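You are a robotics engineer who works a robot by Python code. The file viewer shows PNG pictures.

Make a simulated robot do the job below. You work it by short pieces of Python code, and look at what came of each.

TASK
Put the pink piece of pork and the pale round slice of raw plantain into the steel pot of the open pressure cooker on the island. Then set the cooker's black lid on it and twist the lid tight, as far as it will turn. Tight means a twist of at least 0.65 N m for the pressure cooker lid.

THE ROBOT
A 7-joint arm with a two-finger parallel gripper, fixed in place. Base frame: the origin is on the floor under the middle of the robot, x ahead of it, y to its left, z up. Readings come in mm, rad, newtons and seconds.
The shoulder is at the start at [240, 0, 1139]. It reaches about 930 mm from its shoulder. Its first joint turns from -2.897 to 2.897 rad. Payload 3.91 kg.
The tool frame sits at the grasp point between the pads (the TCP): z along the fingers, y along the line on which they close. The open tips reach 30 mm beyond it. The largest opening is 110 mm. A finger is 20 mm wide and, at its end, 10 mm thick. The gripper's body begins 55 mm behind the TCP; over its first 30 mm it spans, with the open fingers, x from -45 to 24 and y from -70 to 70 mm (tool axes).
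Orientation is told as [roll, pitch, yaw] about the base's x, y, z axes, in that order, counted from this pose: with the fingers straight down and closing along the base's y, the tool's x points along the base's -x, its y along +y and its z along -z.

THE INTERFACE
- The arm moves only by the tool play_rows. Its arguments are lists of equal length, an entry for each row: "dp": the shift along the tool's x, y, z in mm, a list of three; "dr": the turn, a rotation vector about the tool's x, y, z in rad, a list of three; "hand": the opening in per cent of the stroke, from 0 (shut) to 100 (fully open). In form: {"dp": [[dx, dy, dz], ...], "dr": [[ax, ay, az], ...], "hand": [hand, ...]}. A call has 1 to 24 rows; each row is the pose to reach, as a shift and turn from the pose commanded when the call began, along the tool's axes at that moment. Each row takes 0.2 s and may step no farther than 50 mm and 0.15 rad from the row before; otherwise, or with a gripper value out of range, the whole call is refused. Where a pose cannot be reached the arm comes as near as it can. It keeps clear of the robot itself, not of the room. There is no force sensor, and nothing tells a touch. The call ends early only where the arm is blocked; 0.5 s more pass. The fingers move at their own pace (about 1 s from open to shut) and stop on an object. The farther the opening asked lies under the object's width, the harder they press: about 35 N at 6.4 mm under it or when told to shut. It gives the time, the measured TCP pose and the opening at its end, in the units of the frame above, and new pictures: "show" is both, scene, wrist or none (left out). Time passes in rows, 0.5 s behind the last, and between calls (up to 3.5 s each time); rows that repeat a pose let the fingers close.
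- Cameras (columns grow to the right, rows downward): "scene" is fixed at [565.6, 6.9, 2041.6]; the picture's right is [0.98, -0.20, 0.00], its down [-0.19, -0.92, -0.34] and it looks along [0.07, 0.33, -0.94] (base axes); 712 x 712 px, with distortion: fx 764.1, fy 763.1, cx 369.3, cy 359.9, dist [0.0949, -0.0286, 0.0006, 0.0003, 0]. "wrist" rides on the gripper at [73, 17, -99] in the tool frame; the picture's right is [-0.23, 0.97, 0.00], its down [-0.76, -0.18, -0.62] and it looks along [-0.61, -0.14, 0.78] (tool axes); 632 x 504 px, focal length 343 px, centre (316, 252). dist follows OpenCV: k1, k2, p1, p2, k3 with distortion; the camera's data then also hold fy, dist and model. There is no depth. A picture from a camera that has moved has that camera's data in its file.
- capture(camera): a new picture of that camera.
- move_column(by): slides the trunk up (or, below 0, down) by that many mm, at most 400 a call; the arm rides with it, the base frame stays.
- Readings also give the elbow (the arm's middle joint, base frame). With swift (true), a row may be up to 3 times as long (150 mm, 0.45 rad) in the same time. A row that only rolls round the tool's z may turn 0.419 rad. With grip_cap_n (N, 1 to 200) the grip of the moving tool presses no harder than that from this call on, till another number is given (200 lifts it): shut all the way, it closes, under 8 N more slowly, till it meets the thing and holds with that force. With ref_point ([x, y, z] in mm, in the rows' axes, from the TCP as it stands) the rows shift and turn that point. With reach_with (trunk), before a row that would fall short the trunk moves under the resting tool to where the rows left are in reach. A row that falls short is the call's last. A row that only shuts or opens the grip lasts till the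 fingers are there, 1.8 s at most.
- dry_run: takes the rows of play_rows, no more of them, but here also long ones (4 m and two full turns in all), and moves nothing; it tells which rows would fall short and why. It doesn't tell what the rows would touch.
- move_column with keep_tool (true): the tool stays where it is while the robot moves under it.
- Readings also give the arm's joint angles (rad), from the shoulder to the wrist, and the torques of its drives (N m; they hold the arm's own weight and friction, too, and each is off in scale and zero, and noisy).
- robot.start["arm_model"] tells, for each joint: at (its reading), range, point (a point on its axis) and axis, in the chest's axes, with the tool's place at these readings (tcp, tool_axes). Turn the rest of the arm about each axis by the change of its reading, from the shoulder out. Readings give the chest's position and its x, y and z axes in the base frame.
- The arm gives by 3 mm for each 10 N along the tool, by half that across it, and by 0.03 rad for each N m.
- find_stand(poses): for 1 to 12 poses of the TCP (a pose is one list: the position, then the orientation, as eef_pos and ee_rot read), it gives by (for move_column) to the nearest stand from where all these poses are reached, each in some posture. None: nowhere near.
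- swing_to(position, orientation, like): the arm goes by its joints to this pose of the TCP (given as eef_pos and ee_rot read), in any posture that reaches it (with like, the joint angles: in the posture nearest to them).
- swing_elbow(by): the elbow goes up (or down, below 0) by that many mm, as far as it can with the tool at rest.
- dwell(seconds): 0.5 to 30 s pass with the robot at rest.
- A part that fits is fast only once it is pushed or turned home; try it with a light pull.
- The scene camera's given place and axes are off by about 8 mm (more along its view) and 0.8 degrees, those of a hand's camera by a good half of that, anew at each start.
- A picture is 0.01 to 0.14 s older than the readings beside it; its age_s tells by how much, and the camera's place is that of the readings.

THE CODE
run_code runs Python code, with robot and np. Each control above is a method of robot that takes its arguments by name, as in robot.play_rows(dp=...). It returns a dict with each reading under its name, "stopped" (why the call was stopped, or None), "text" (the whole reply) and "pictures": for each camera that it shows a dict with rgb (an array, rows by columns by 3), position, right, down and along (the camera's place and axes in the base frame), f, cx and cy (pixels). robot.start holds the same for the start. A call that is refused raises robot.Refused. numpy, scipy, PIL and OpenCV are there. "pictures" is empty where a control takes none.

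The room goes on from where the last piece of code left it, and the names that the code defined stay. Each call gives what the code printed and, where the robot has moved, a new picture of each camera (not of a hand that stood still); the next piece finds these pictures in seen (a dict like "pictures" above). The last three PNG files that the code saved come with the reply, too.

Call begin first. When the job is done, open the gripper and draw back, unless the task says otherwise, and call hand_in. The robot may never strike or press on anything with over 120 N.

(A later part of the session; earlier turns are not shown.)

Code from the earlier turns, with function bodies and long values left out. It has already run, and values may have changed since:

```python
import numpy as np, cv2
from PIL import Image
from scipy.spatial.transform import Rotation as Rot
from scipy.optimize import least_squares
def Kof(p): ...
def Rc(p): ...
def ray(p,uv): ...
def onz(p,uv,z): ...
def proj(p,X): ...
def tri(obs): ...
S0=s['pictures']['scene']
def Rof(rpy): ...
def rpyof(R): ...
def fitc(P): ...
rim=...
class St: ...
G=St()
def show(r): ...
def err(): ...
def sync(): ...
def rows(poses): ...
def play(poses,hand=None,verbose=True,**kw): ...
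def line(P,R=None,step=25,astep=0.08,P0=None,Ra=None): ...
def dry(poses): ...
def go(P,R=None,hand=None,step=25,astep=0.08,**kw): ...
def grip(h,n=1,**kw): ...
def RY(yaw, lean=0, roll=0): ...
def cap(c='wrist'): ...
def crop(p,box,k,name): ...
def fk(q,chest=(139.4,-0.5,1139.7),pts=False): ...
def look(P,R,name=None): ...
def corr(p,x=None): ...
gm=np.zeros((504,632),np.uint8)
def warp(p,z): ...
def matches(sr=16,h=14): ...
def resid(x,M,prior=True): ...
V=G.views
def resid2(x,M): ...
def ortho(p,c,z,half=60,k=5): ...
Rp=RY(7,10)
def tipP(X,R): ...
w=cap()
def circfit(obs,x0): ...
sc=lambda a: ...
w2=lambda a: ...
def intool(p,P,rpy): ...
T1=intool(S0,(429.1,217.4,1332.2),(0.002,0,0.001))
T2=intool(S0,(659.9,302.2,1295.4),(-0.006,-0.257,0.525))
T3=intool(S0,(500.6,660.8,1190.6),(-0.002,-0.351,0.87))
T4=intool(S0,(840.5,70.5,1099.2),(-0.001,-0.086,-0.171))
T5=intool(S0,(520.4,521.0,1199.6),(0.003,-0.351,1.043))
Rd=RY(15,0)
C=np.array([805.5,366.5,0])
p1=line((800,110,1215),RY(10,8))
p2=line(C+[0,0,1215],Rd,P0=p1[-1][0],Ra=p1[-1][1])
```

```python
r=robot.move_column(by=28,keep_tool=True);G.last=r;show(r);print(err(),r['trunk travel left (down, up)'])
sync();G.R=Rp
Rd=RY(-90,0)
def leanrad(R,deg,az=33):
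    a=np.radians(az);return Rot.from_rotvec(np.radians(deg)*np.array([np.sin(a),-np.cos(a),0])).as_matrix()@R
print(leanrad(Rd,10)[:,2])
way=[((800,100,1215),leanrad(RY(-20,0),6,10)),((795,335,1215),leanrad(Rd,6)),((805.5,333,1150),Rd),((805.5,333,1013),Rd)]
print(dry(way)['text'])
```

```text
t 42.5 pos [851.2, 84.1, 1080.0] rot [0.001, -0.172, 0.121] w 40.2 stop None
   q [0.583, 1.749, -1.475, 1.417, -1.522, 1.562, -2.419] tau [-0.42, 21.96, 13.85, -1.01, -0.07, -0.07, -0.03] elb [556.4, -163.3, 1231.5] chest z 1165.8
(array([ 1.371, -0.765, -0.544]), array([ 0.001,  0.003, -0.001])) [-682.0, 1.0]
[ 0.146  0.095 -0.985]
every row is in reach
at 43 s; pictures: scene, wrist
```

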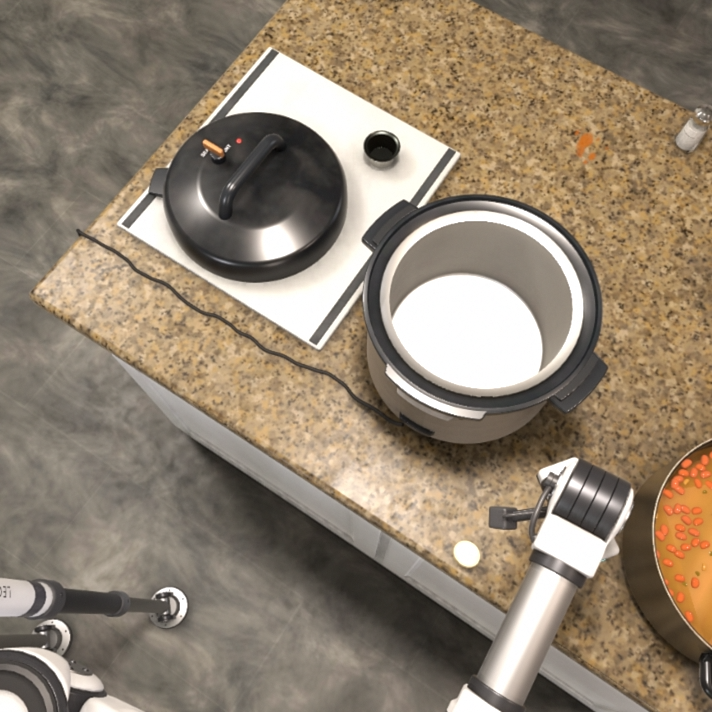

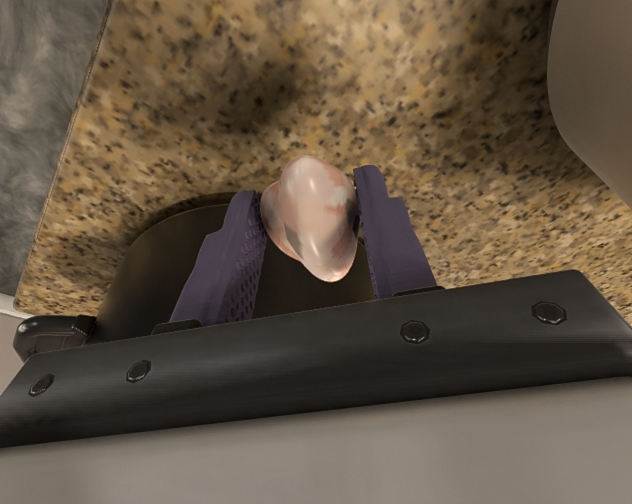

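```python
go(*way[0],step=20);go(*way[1],step=20,astep=0.1)
w=cap();G.views.append(w);crop(w,(0,0,632,380),2,'a.png')
go(*way[2],step=15)
go((805.5,333,1085),step=12)
w=cap();G.views.append(w)
```

```text
t 44.6 pos [799.0, 100.5, 1216.5] rot [0.05, -0.088, -0.352] w 40.2 stop None
   q [0.564, 1.951, -1.342, 1.361, -1.3, 1.78, -1.916] tau [0.35, 19.37, 12.11, -1.48, 0.05, -0.18, -0.02] elb [538.0, -146.0, 1309.4] chest z 1165.8
   err [-1.   0.5  1.5] [-0.001  0.003 -0.001]
t 47.7 pos [793.3, 337.7, 1214.9] rot [0.09, 0.058, -1.568] w 40.1 stop None
   q [-0.042, 2.0, -1.569, 0.93, -1.269, 1.728, -0.565] tau [0.31, 22.57, 9.96, -2.02, -0.13, -0.21, -0.01] elb [565.8, 49.2, 1320.3] chest z 1165.9
   err [-1.7  2.7 -0.1] [ 0.001 -0.002  0.   ]
t 49.2 pos [808.0, 333.0, 1151.2] rot [-0.002, 0.001, -1.57] w 40.1 stop None
   q [-0.087, 1.904, -1.627, 0.853, -1.283, 1.747, -0.614] tau [0.15, 24.77, 9.85, -1.48, 0.04, -0.09, 0.02] elb [577.5, 62.3, 1283.0] chest z 1165.9
   err [2.5 0.  1.2] [0.001 0.002 0.001]
t 50.8 pos [805.5, 332.8, 1085.7] rot [-0.002, 0.001, -1.57] w 40.1 stop None
   q [-0.035, 1.826, -1.653, 0.983, -1.314, 1.644, -0.555] tau [-0.39, 24.37, 10.89, -1.26, -0.02, -0.13, -0.02] elb [589.2, 45.9, 1255.7] chest z 1165.9
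   err [ 0.  -0.2  0.7] [0.001 0.002 0.001]
at 51 s; pictures: scene, wrist, a.png
```

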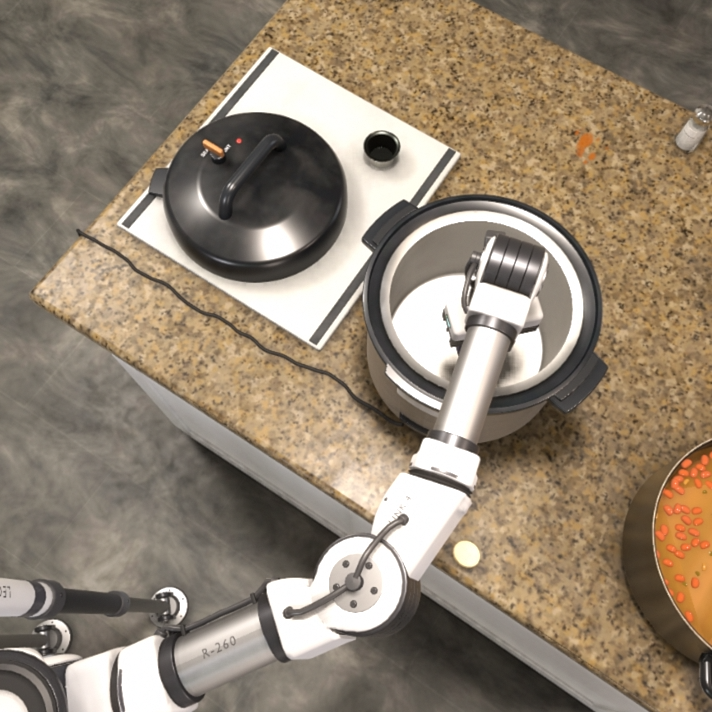

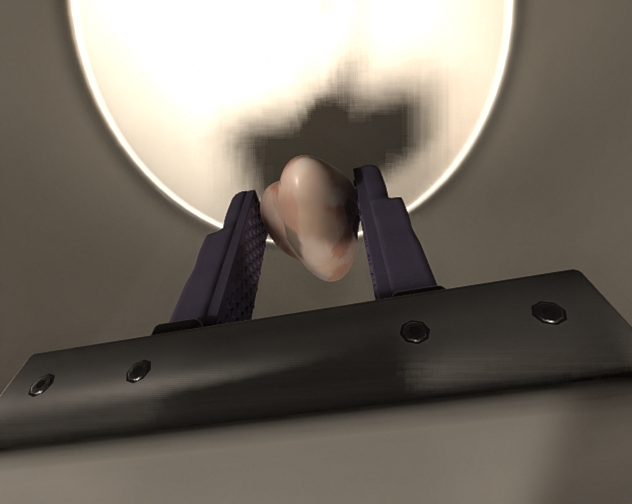

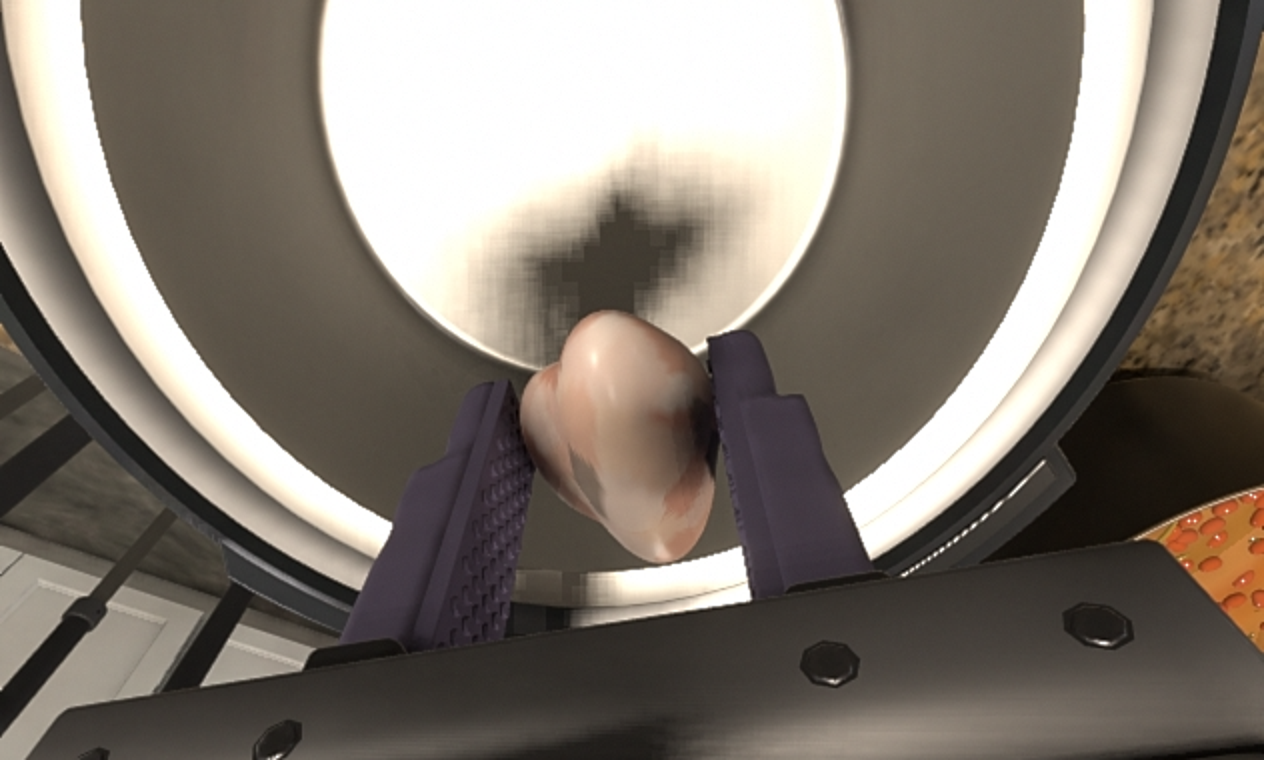

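```python
print(len(V))
print('floor',circfit([(S0,sc([(490,413),(811,715),(215,590),(700,490)])),(V[1],w2([(625,390),(458,290),(803,255)])),(V[2],w2([(345,60),(812,70),(590,334)])),(V[13],w2([(319,70),(850,80),(410,303),(760,312)])),(V[14],[(70,10),(517,20),(153,196),(450,187)])],[811,375,950,110]))
go((805.5,333,1030),step=10)
w=cap();G.views.append(w)
```

```text
15
floor (array([804.698, 366.322, 984.687, 112.059]), array([ 0.1,  1.5, -1.3,  0.3, -2.4, -1.7,  1.1, -0.9,  0.4, -0.2, -0. ,  0.3,  0.5,  0. , -3.3, -0.7,  3.6,  2.8]))
t 52.3 pos [805.1, 333.1, 1031.3] rot [-0.002, 0.001, -1.57] w 40.1 stop None
   q [-0.012, 1.759, -1.686, 1.042, -1.351, 1.567, -0.527] tau [-0.08, 23.75, 11.54, -1.7, 0.06, 0.07, -0.04] elb [595.7, 38.1, 1229.4] chest z 1165.9
   err [-0.4  0.1  1.3] [0.001 0.002 0.001]
at 52 s; pictures: scene, wrist
```

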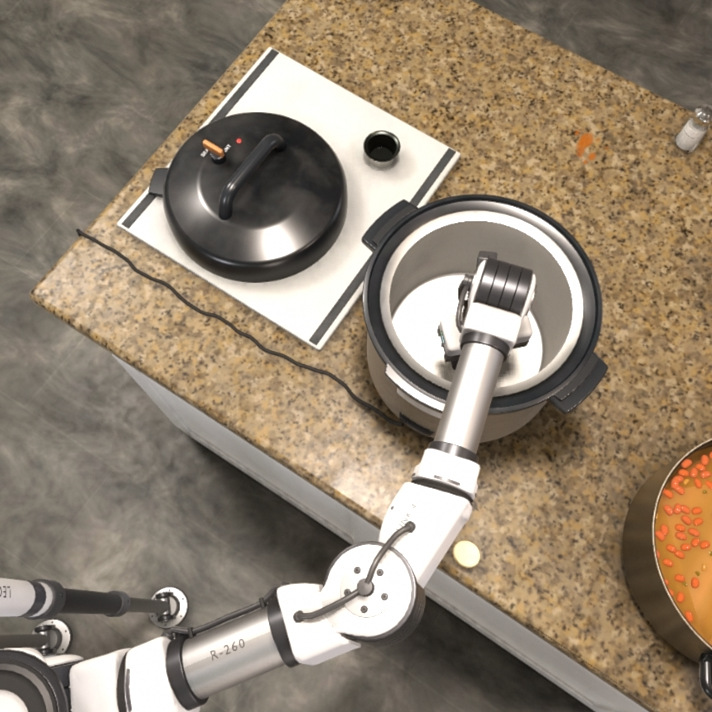

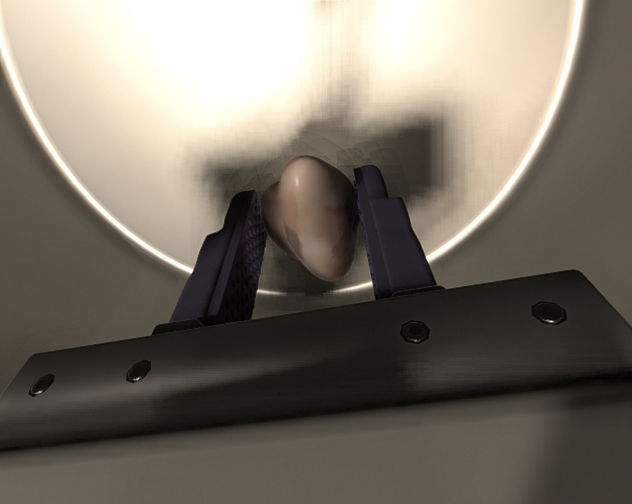

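```python
def ringpts(p,x,rng=(100,122),sign=1,mode='ridge',angs=np.arange(0,360,4),thr=8,mask=None):
    pc=corr(p);g=cv2.cvtColor(p['rgb'],cv2.COLOR_RGB2GRAY).astype('f4');out=[]
    rr=np.arange(rng[0],rng[1],0.1);H,W=g.shape
    from scipy.ndimage import map_coordinates,gaussian_filter1d
    for a in np.radians(angs):
        X=np.c_[x[0]+rr*np.cos(a),x[1]+rr*np.sin(a),np.full(len(rr),x[2])]
        if ((X-pc['position'])@pc['along']).min()<10:continue
        uv=proj(pc,X)
        if uv.min()<1 or uv[:,0].max()>W-2 or uv[:,1].max()>H-2:continue
        if mask is not None and mask[uv[:,1].astype(int),uv[:,0].astype(int)].any():continue
        v=map_coordinates(g,[uv[:,1],uv[:,0]],order=1)
        pxs=np.linalg.norm(uv[-1]-uv[0])/len(rr)
        d=sign*gaussian_filter1d(v,0.7/pxs,order=1,mode='nearest')/pxs
        k=d.argmax()
        if d[k]>thr and 2<k<len(rr)-3:out.append(uv[k])
    return np.array(out)
gm2=np.zeros((504,632),np.uint8);cv2.fillPoly(gm2,[np.array([(0,504),(0,380),(25,345),(160,315),(225,180),(300,145),(385,155),(445,280),(600,262),(632,300),(632,504)])],1)
obs=[(V[i],ringpts(V[i],(805.5,366.5,980),sign=-1,mask=m)) for i,m in ((1,gm),(2,gm),(13,gm2),(14,gm2),(15,gm2))]
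x,f=circfit(obs,[805,366,980,112]);print(x,np.median(abs(f)),[len(o[1]) for o in obs])
```

```text
[805.24  366.836 978.736 112.852] 0.7 [65, 59, 36, 33, 28]
at 52 s; pictures: none, as the robot has not moved
```

```python
go((805.5,333,1013),step=5)
w=cap();crop(w,(130,60,500,340),3,'a.png')
play([(G.P,G.R)]*4,[42,48,54,56])
robot.dwell(seconds=0.7)
w=cap();crop(w,(130,60,500,340),3,'b.png')
go((805.5,333,1150),step=15)
go(*way[1],step=20)
```

```text
t 53.6 pos [806.4, 333.8, 1014.5] rot [-0.002, 0.001, -1.57] w 40.1 stop None
   q [-0.012, 1.737, -1.698, 1.047, -1.363, 1.545, -0.525] tau [0.02, 24.37, 11.43, -1.41, 0.01, -0.05, 0.03] elb [592.8, 39.4, 1222.3] chest z 1165.9
   err [0.9 0.8 1.5] [0.001 0.002 0.001]
t 55.1 pos [806.4, 334.0, 1014.1] rot [-0.002, 0.001, -1.57] w 59.1 stop None
   q [-0.012, 1.737, -1.698, 1.047, -1.365, 1.545, -0.525] tau [0.13, 24.05, 11.1, -1.28, 0.02, -0.08, -0.02] elb [594.3, 43.0, 1223.2] chest z 1165.9
   err [0.9 1.  1.1] [0.001 0.002 0.001]
t 58.2 pos [806.2, 333.0, 1152.7] rot [-0.002, 0.002, -1.569] w 61.3 stop None
   q [-0.082, 1.902, -1.618, 0.862, -1.285, 1.751, -0.609] tau [-0.11, 24.41, 9.34, -1.77, 0.02, 0.02, 0.02] elb [578.0, 60.9, 1281.3] chest z 1165.9
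   err [0.7 0.  2.7] [0.002 0.002 0.002]
t 59.4 pos [794.5, 335.8, 1216.9] rot [0.092, 0.055, -1.569] w 61.3 stop None
   q [-0.042, 1.998, -1.56, 0.923, -1.276, 1.737, -0.569] tau [-0.51, 23.28, 9.45, -2.23, -0.11, -0.06, -0.06] elb [565.4, 50.2, 1314.5] chest z 1165.9
   err [-0.5  0.8  1.9] [-0.002 -0.004 -0.001]
at 59 s; pictures: scene, wrist, a.png, b.png
```

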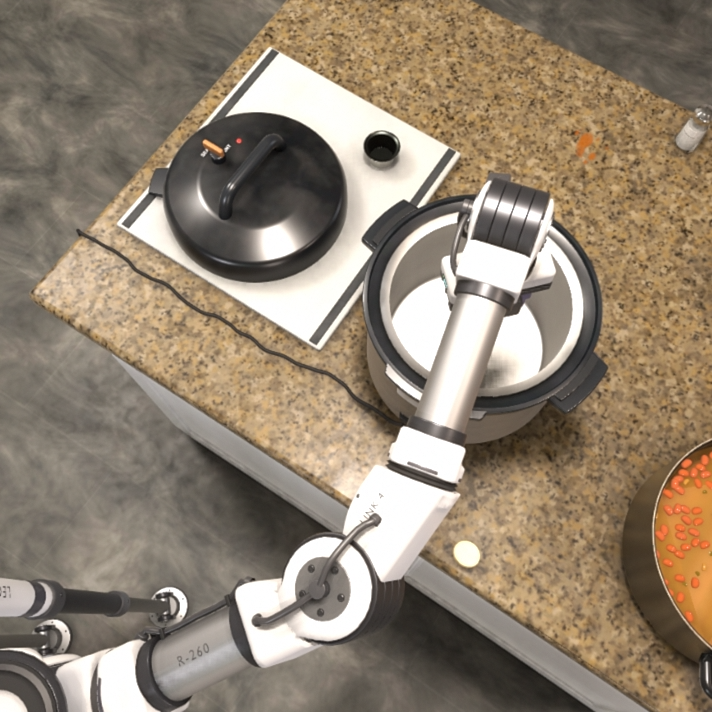

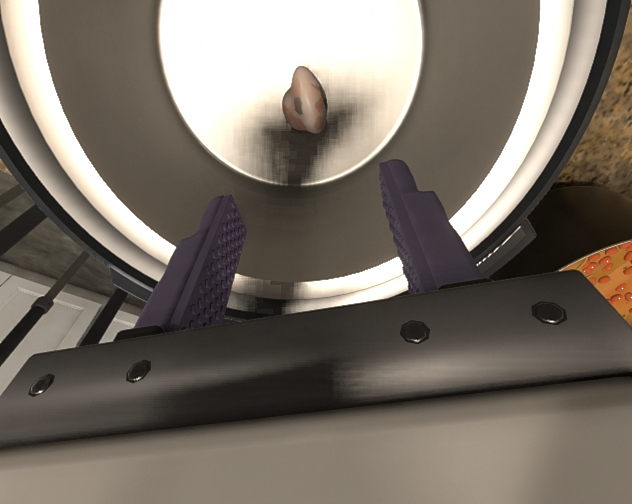

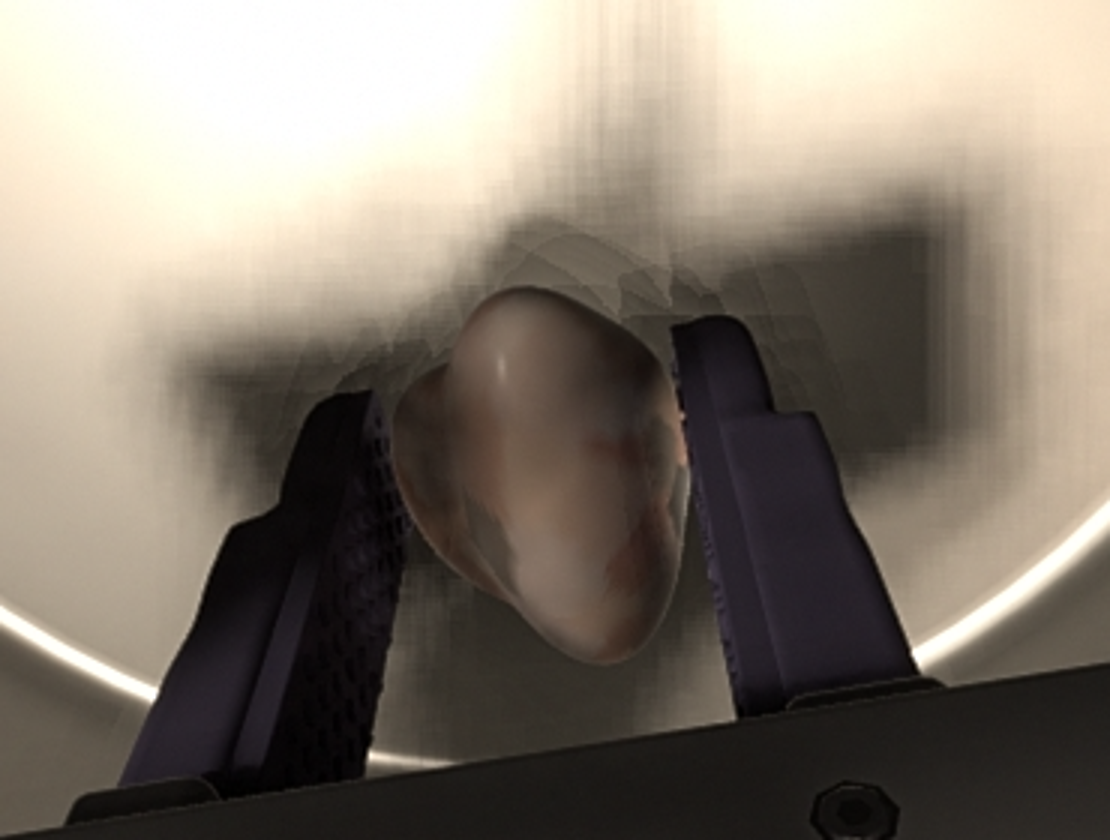

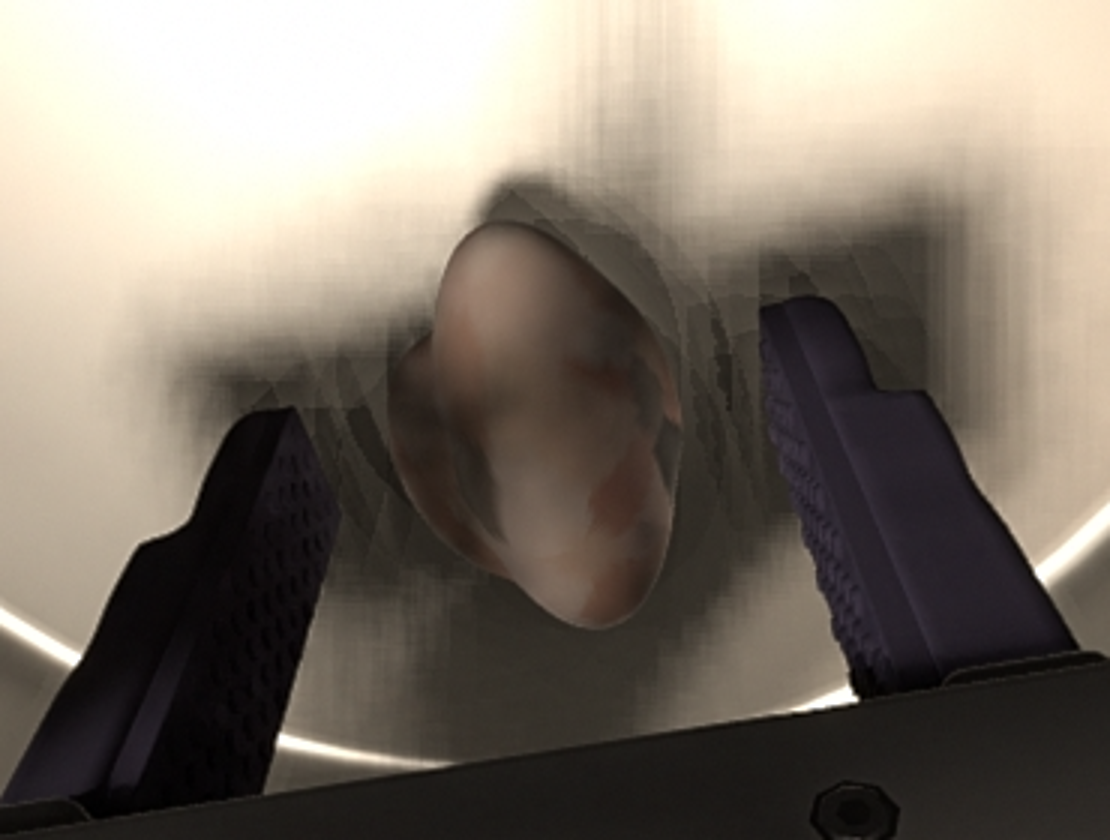

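```python
Rs=RY(-50,0)
go((745,110,1215),Rs,step=25)
go((741,79,1060),Rs,step=25)
w=cap();G.views.append(w)
go((741,79,980),Rs,step=15)
w2_=cap();G.views.append(w2_)
Image.fromarray(np.vstack([np.hstack([ortho(p,(741,79),z,40) for p in (S0,w,w2_)]) for z in (906,919)])).save('b.png')
```

```text
t 61.9 pos [743.7, 111.0, 1216.2] rot [0.003, -0.001, -0.871] w 61.3 stop None
   q [0.607, 1.965, -1.318, 1.499, -1.182, 1.831, -1.278] tau [0.02, 18.5, 11.5, -2.18, 0.13, 0.09, 0.03] elb [529.5, -159.9, 1316.4] chest z 1168.3
   err [-1.3  1.   1.2] [ 0.001 -0.003  0.002]
t 63.8 pos [740.7, 79.1, 1060.9] rot [0.001, -0.002, -0.874] w 61.3 stop None
   q [0.735, 1.765, -1.484, 1.749, -1.367, 1.621, -1.241] tau [0.33, 17.99, 13.0, -1.14, 0.0, -0.09, -0.04] elb [526.7, -210.8, 1240.8] chest z 1168.4
   err [-0.3  0.1  0.9] [-0.001 -0.002 -0.001]
t 65.3 pos [740.7, 79.6, 980.9] rot [0.001, -0.002, -0.874] w 61.3 stop None
   q [0.735, 1.669, -1.604, 1.784, -1.484, 1.518, -1.223] tau [0.54, 18.31, 13.53, -0.53, -0.01, -0.04, -0.01] elb [528.4, -213.6, 1201.8] chest z 1168.3
   err [-0.3  0.6  0.9] [-0.001 -0.002 -0.001]
at 65 s; pictures: scene, wrist, b.png
```

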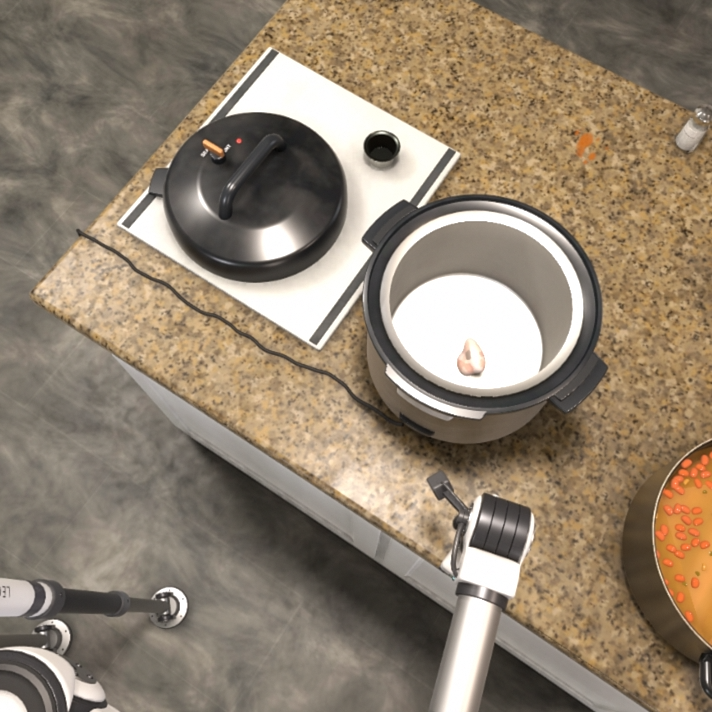

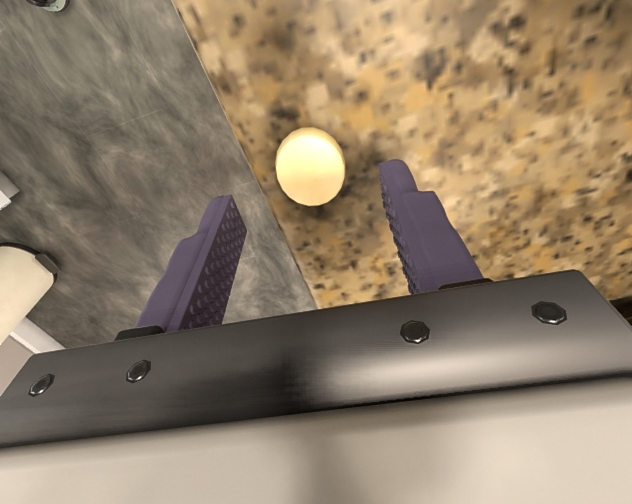

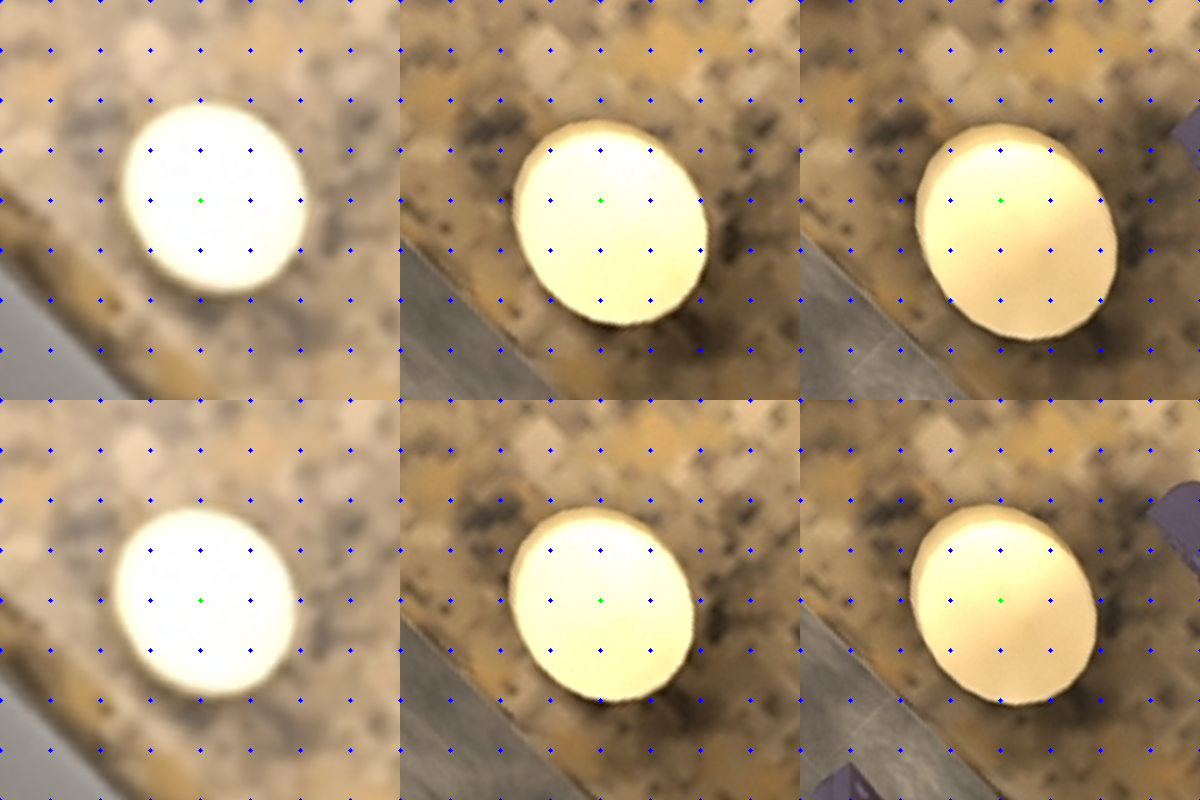

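```python
go((742,77.8,950),step=10)
go((742,77.8,937.5),step=4)
w=cap();crop(w,(130,60,500,340),3,'a.png')
grip(0,grip_cap_n=10)
grip(0,2)
w=cap();crop(w,(130,60,500,340),3,'b.png')
go(G.P+[0,0,30],step=8)
```

```text
t 66.5 pos [740.8, 77.2, 951.2] rot [0.001, -0.002, -0.874] w 61.3 stop None
   q [0.735, 1.634, -1.651, 1.787, -1.529, 1.48, -1.222] tau [0.11, 17.86, 13.04, -0.49, -0.01, -0.03, -0.02] elb [530.0, -214.2, 1191.1] chest z 1168.3
   err [-1.2 -0.6  1.2] [-0.001 -0.002 -0.001]
t 67.6 pos [740.7, 78.8, 939.4] rot [0.001, -0.002, -0.874] w 61.3 stop None
   q [0.731, 1.62, -1.669, 1.784, -1.545, 1.466, -1.22] tau [-0.48, 18.43, 12.92, -0.4, 0.09, 0.03, -0.05] elb [530.2, -213.8, 1184.6] chest z 1168.4
   err [-1.3  1.   1.9] [-0.001 -0.002 -0.001]
t 70.3 pos [740.6, 78.5, 939.4] rot [-0.001, 0.001, -0.869] w 30.5 stop None
   q [0.733, 1.62, -1.669, 1.782, -1.545, 1.464, -1.223] tau [0.1, 17.9, 12.03, -0.06, 0.11, 0.0, 0.03] elb [530.2, -213.8, 1184.6] chest z 1168.3
   err [-1.4  0.7  1.9] [0.    0.001 0.004]
t 70.8 pos [741.0, 78.4, 939.4] rot [-0.001, 0.001, -0.869] w 28.2 stop None
   q [0.731, 1.62, -1.669, 1.782, -1.545, 1.464, -1.225] tau [0.0, 16.98, 11.51, -0.33, 0.05, -0.04, 0.0] elb [530.2, -213.8, 1184.6] chest z 1168.4
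   err [-1.   0.6  1.9] [0.    0.001 0.004]
t 72.0 pos [742.1, 78.5, 967.5] rot [-0.001, 0.001, -0.869] w 28.0 stop None
   q [0.737, 1.656, -1.627, 1.782, -1.499, 1.499, -1.229] tau [0.38, 19.18, 13.63, -0.12, 0.09, 0.05, 0.07] elb [530.7, -215.7, 1195.9] chest z 1168.3
   err [0.1 0.7 0. ] [0.    0.001 0.004]
at 72 s; pictures: scene, wrist, a.png, b.png
```

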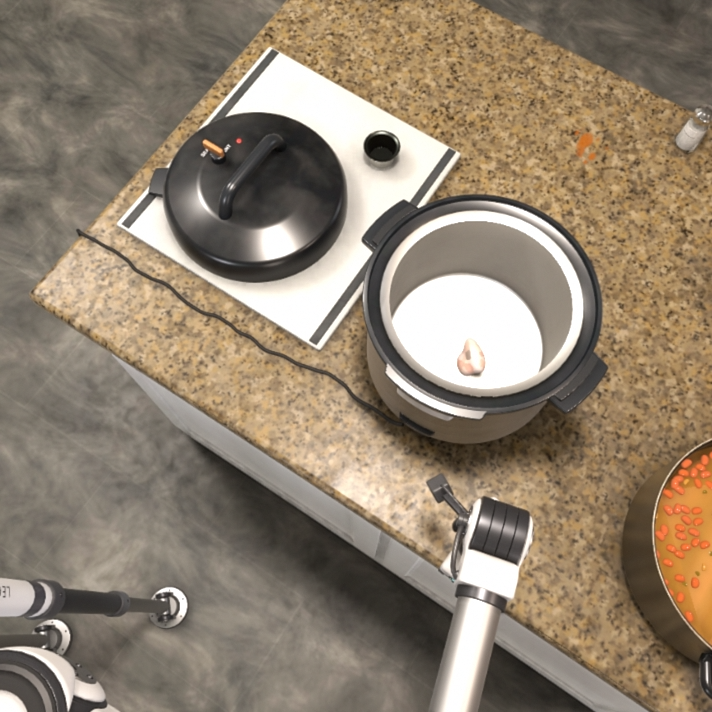

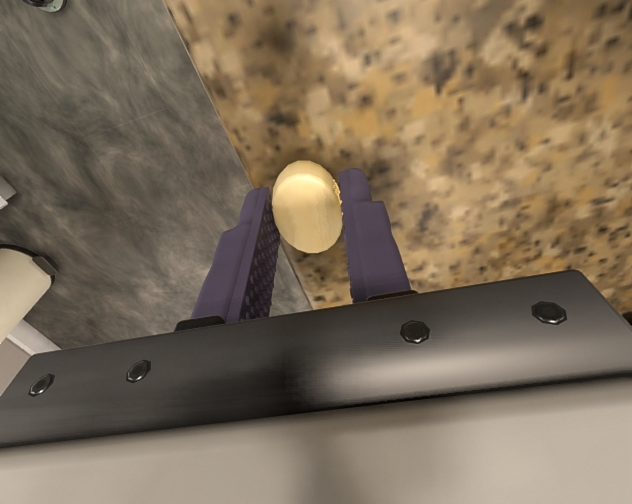

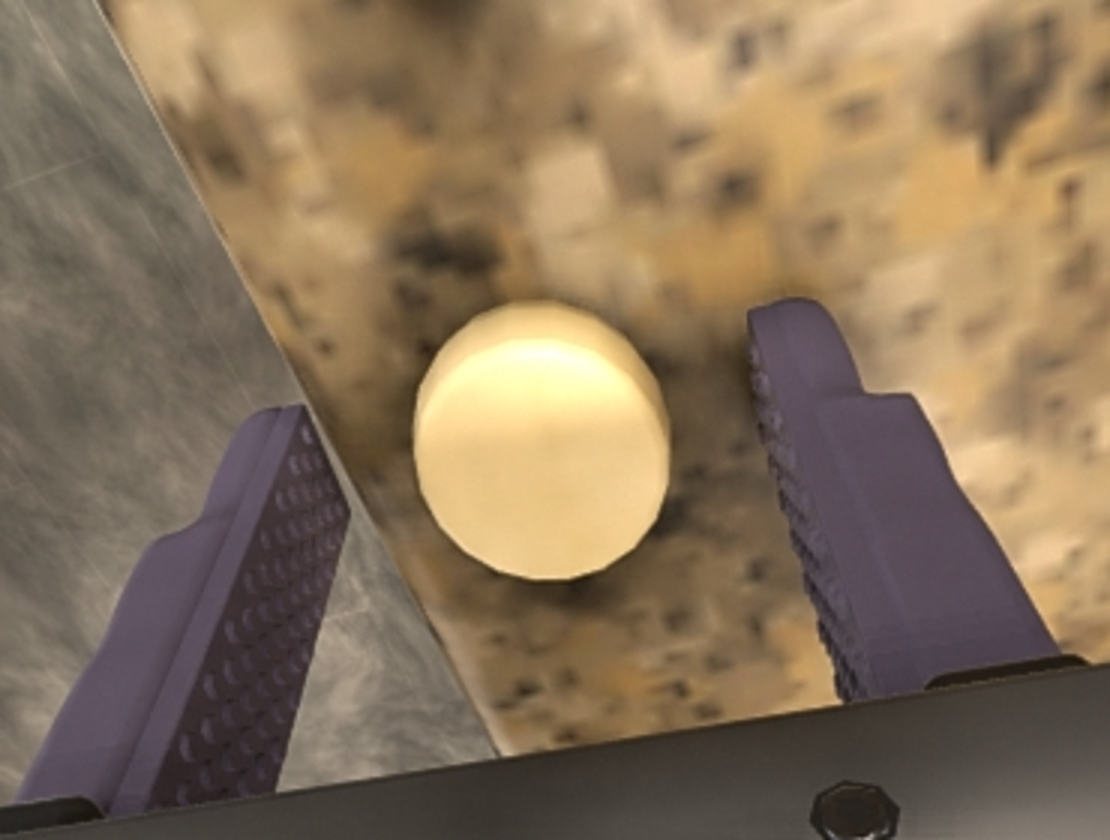

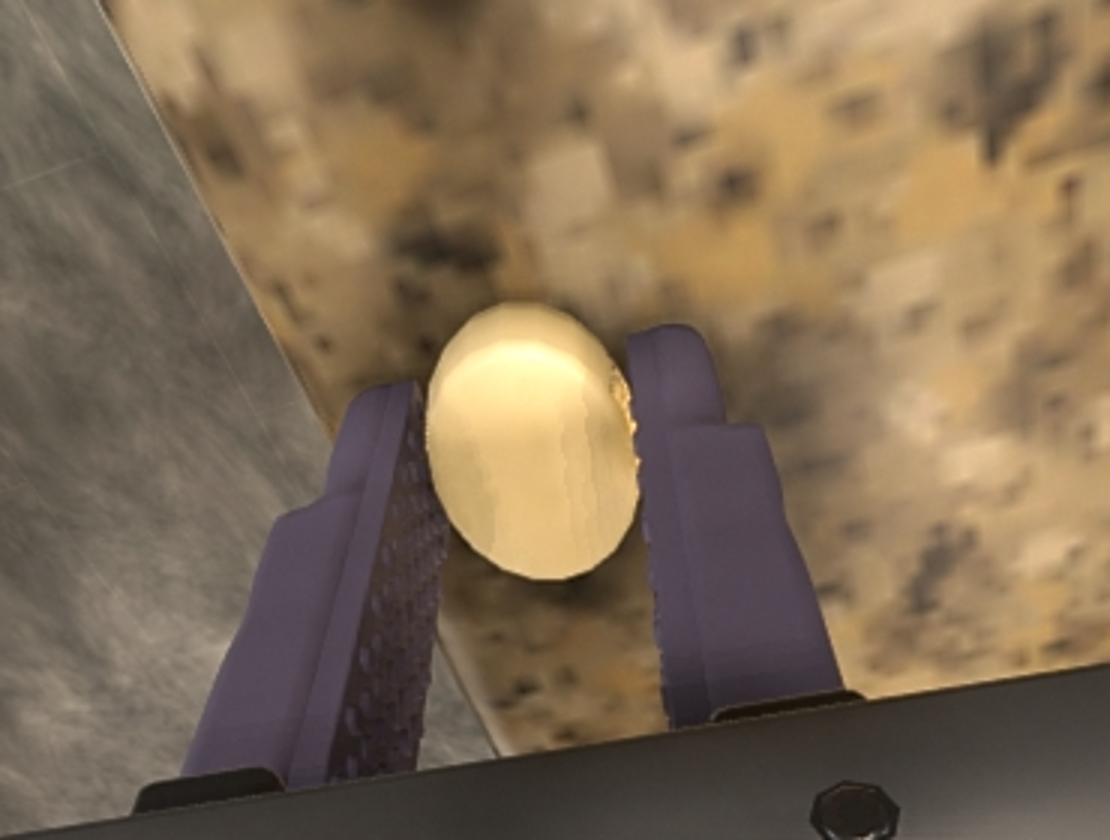

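```python
go((746,83,945),step=8,grip_cap_n=4)
grip(0,4)
w=cap();crop(w,(130,60,500,340),3,'a.png')
Rd2=RY(35,0)
T=C+33*np.array([np.cos(np.radians(40)),np.sin(np.radians(40)),0])
print(T, onz(corr(seen['scene']),(471,358),990), onz(corr(seen['scene']),(471,339),990))
way=[((750,110,1215),RY(-10,0)),((805,370,1215),leanrad(Rd2,8)),(T+[-5,-4,1140],leanrad(Rd2,5)),(T+[0,0,1070],leanrad(Rd2,2)),(T+[0,0,1010],Rd2)]
print(dry(way)['text'])
```

```text
t 73.0 pos [746.1, 82.8, 947.5] rot [-0.001, 0.001, -0.869] w 28.0 stop None
   q [0.714, 1.628, -1.66, 1.761, -1.529, 1.473, -1.229] tau [0.08, 18.46, 13.52, -0.57, -0.01, -0.01, -0.01] elb [535.2, -208.9, 1187.3] chest z 1168.3
   err [ 0.1 -0.2  2.5] [0.    0.001 0.004]
t 73.9 pos [745.9, 82.7, 947.7] rot [-0.001, 0.001, -0.869] w 28.0 stop None
   q [0.714, 1.63, -1.66, 1.763, -1.529, 1.473, -1.227] tau [0.08, 18.62, 13.68, -0.36, 0.02, 0.0, 0.01] elb [535.2, -208.9, 1187.3] chest z 1168.3
   err [-0.1 -0.3  2.7] [0.    0.001 0.004]
[830.779 387.712   0.   ] [806.636 338.188 990.   ] [814.07  366.846 990.   ]
every row is in reach
at 74 s; pictures: scene, wrist, a.png
```

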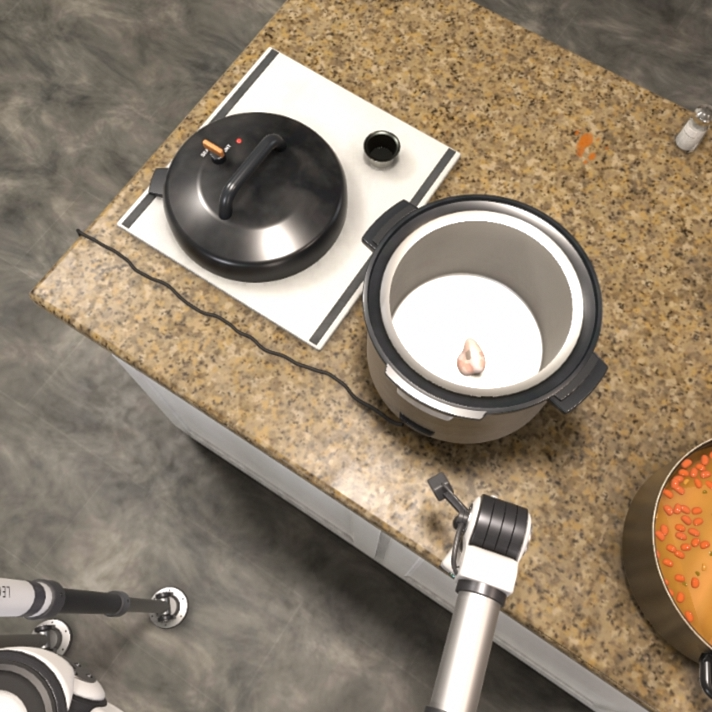

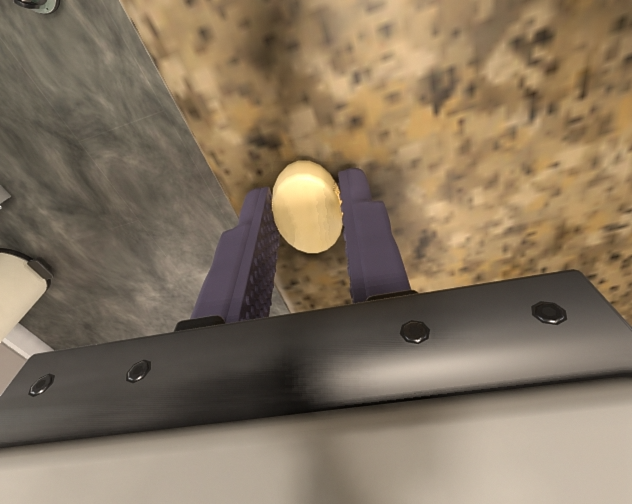

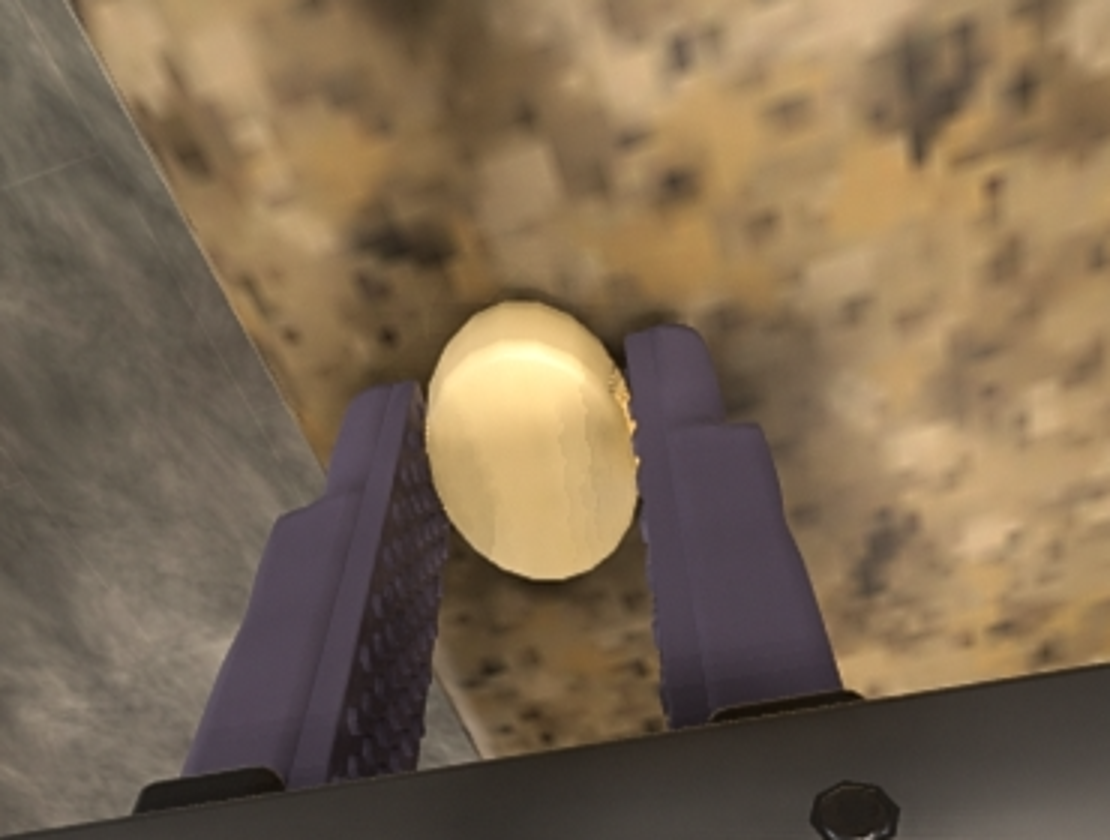

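```python
Rd2=RY(-220,0)
T=C+33*np.array([np.cos(np.radians(140)),np.sin(np.radians(140)),0])
way=[((750,100,1100),RY(-50,0)),((750,110,1215),RY(-90,0)),((775,385,1215),leanrad(RY(-160,0),6)),((775,385,1215),leanrad(Rd2,6)),(T+[0,0,1140],Rd2),(T+[0,0,1010],Rd2)]
t=dry(way)['text'];print(t)
if t=='every row is in reach':
    for P,R in way[:4]: go(P,R,step=20,astep=0.1)
    w=cap();G.views.append(w);crop(w,(0,0,632,380),2,'a.png')
    go(*way[4],step=15)
    go(T+[0,0,1050],step=12)
```

```text
every row is in reach
t 75.9 pos [748.1, 102.5, 1101.6] rot [-0.001, 0.001, -0.869] w 28.0 stop None
   q [0.668, 1.824, -1.445, 1.667, -1.306, 1.667, -1.243] tau [-0.35, 18.2, 12.87, -1.52, -0.07, 0.01, 0.01] elb [536.8, -189.0, 1260.0] chest z 1168.3
   err [-1.9  2.5  1.6] [0.    0.001 0.004]
t 77.8 pos [749.7, 110.2, 1216.8] rot [-0.002, 0.003, -1.573] w 28.0 stop None
   q [0.616, 2.028, -1.386, 1.478, -1.121, 1.775, -0.616] tau [-0.35, 18.17, 11.72, -2.7, -0.06, 0.03, -0.06] elb [517.7, -157.6, 1330.9] chest z 1168.3
   err [-0.3  0.2  1.8] [ 0.003  0.002 -0.002]
t 81.1 pos [774.0, 384.8, 1215.3] rot [-0.021, 0.099, -2.798] w 28.0 stop None
   q [-0.168, 2.03, -1.672, 0.852, -1.203, 1.705, 0.691] tau [0.19, 23.73, 9.33, -1.93, -0.16, -0.16, 0.04] elb [557.0, 88.1, 1323.5] chest z 1168.7
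   err [-1.  -0.2  0.3] [-0.003  0.002 -0.005]
t 83.6 pos [774.1, 386.6, 1216.4] rot [-0.101, 0.033, 2.445] w 28.0 stop None
   q [-0.173, 2.061, -1.744, 0.853, -1.136, 1.672, 1.721] tau [0.01, 22.76, 9.22, -2.48, 0.0, -0.2, 0.03] elb [550.5, 86.7, 1331.3] chest z 1168.8
   err [-0.9  1.6  1.4] [-0.001 -0.002  0.003]
t 85.2 pos [780.3, 389.4, 1140.8] rot [0.006, -0.002, 2.442] w 28.0 stop None
   q [-0.215, 1.946, -1.792, 0.808, -1.148, 1.681, 1.703] tau [0.37, 25.54, 9.16, -2.64, 0.0, -0.03, 0.01] elb [563.6, 105.5, 1292.8] chest z 1168.7
   err [0.079 1.688 0.8  ] [-0.003  0.005 -0.001]
t 87.1 pos [780.4, 387.5, 1050.8] rot [0.005, -0.002, 2.442] w 28.0 stop None
   q [-0.157, 1.848, -1.829, 0.956, -1.196, 1.531, 1.77] tau [0.35, 24.83, 9.82, -2.03, -0.03, -0.04, 0.03] elb [578.9, 89.7, 1257.7] chest z 1168.7
   err [ 0.179 -0.212  0.8  ] [-0.003  0.005 -0.001]
at 87 s; pictures: scene, wrist, a.png
```

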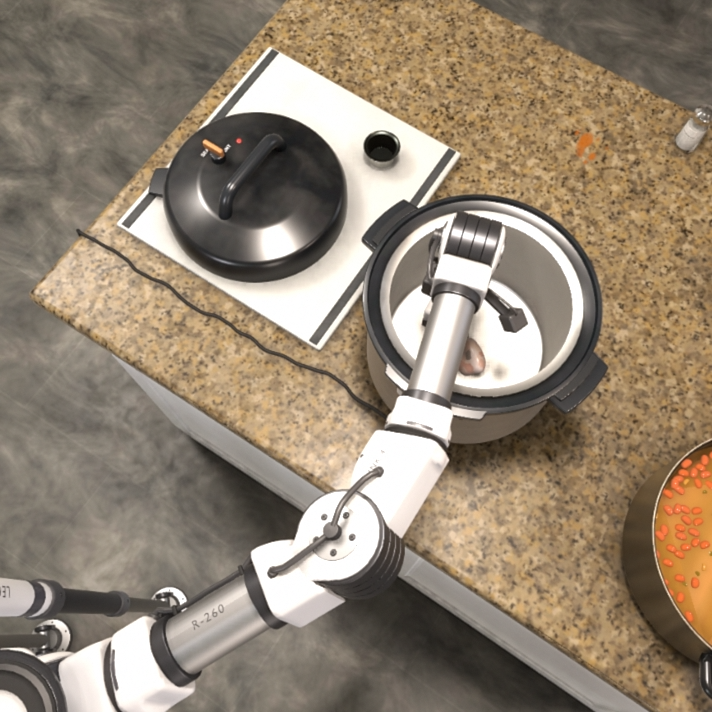

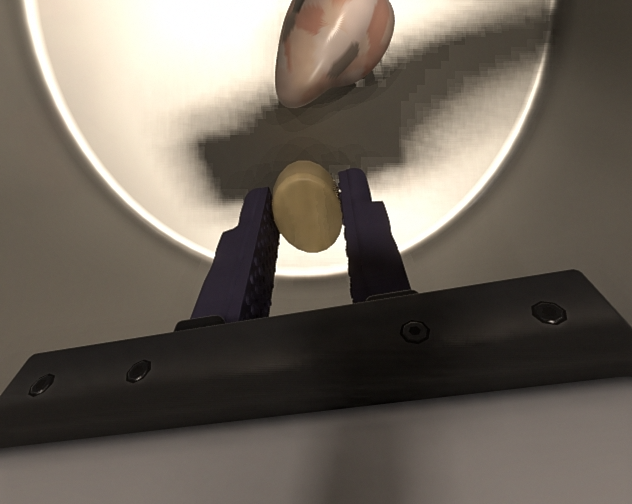

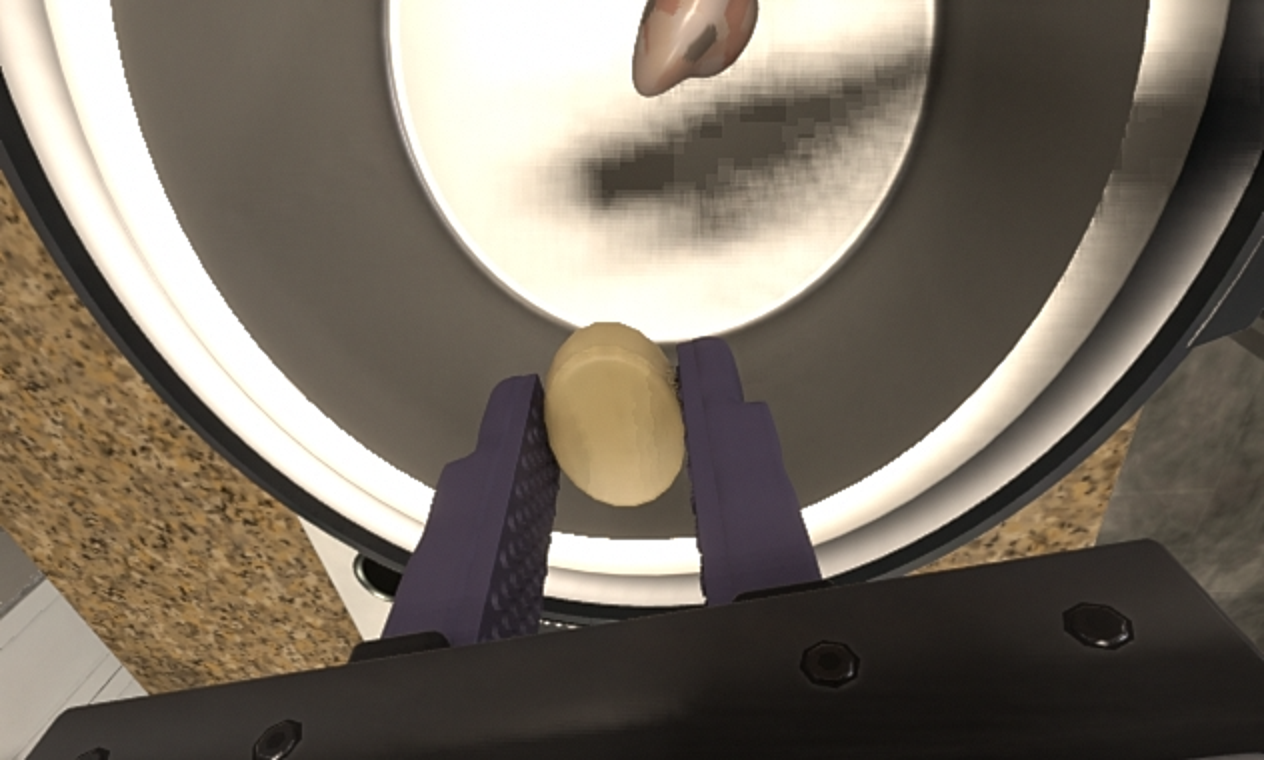

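```python
go(T+[0,0,1020],step=10)
go(T+[0,0,1008],step=4)
w=cap();crop(w,(130,60,500,340),3,'a.png')
play([(G.P,G.R)]*4,[32,38,44,46])
robot.dwell(seconds=1.0)
w=cap();crop(w,(130,60,500,340),3,'b.png')
go(*way[4],step=15)
go(*way[3],step=20)
w=cap();G.views.append(w)
```

```text
t 88.2 pos [780.3, 388.5, 1020.5] rot [0.005, -0.002, 2.442] w 28.0 stop None
   q [-0.152, 1.81, -1.848, 0.979, -1.215, 1.487, 1.782] tau [-0.48, 24.61, 9.9, -2.49, -0.11, -0.09, -0.03] elb [579.0, 87.5, 1245.4] chest z 1168.7
   err [0.079 0.788 0.5  ] [-0.003  0.005 -0.001]
t 89.1 pos [780.2, 388.5, 1009.3] rot [0.005, -0.002, 2.442] w 28.0 stop None
   q [-0.152, 1.796, -1.855, 0.983, -1.223, 1.471, 1.784] tau [0.11, 24.95, 10.11, -2.02, 0.02, 0.0, -0.01] elb [583.8, 83.9, 1240.4] chest z 1168.7
   err [-0.021  0.788  1.3  ] [-0.003  0.005 -0.001]
t 90.4 pos [779.9, 388.1, 1009.3] rot [0.005, -0.002, 2.442] w 48.1 stop None
   q [-0.15, 1.796, -1.855, 0.986, -1.223, 1.47, 1.785] tau [0.03, 24.49, 10.14, -2.33, -0.01, 0.04, 0.01] elb [584.9, 88.0, 1240.3] chest z 1168.7
   err [-0.321  0.388  1.3  ] [-0.003  0.005 -0.001]
t 93.7 pos [781.5, 387.5, 1142.6] rot [0.001, -0.001, 2.443] w 51.1 stop None
   q [-0.211, 1.946, -1.784, 0.81, -1.154, 1.684, 1.705] tau [-0.38, 24.19, 8.31, -2.63, -0.08, 0.1, -0.01] elb [562.9, 104.4, 1293.7] chest z 1168.7
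   err [ 1.279 -0.212  2.6  ] [-0.     0.001 -0.   ]
t 94.9 pos [775.6, 386.3, 1216.6] rot [-0.098, 0.032, 2.441] w 51.1 stop None
   q [-0.18, 2.056, -1.733, 0.841, -1.15, 1.682, 1.721] tau [0.83, 23.69, 8.14, -2.68, -0.11, -0.19, 0.0] elb [551.0, 91.3, 1331.5] chest z 1168.7
   err [0.6 1.3 1.6] [-0.003  0.    -0.001]
at 95 s; pictures: scene, wrist, a.png, b.png
```

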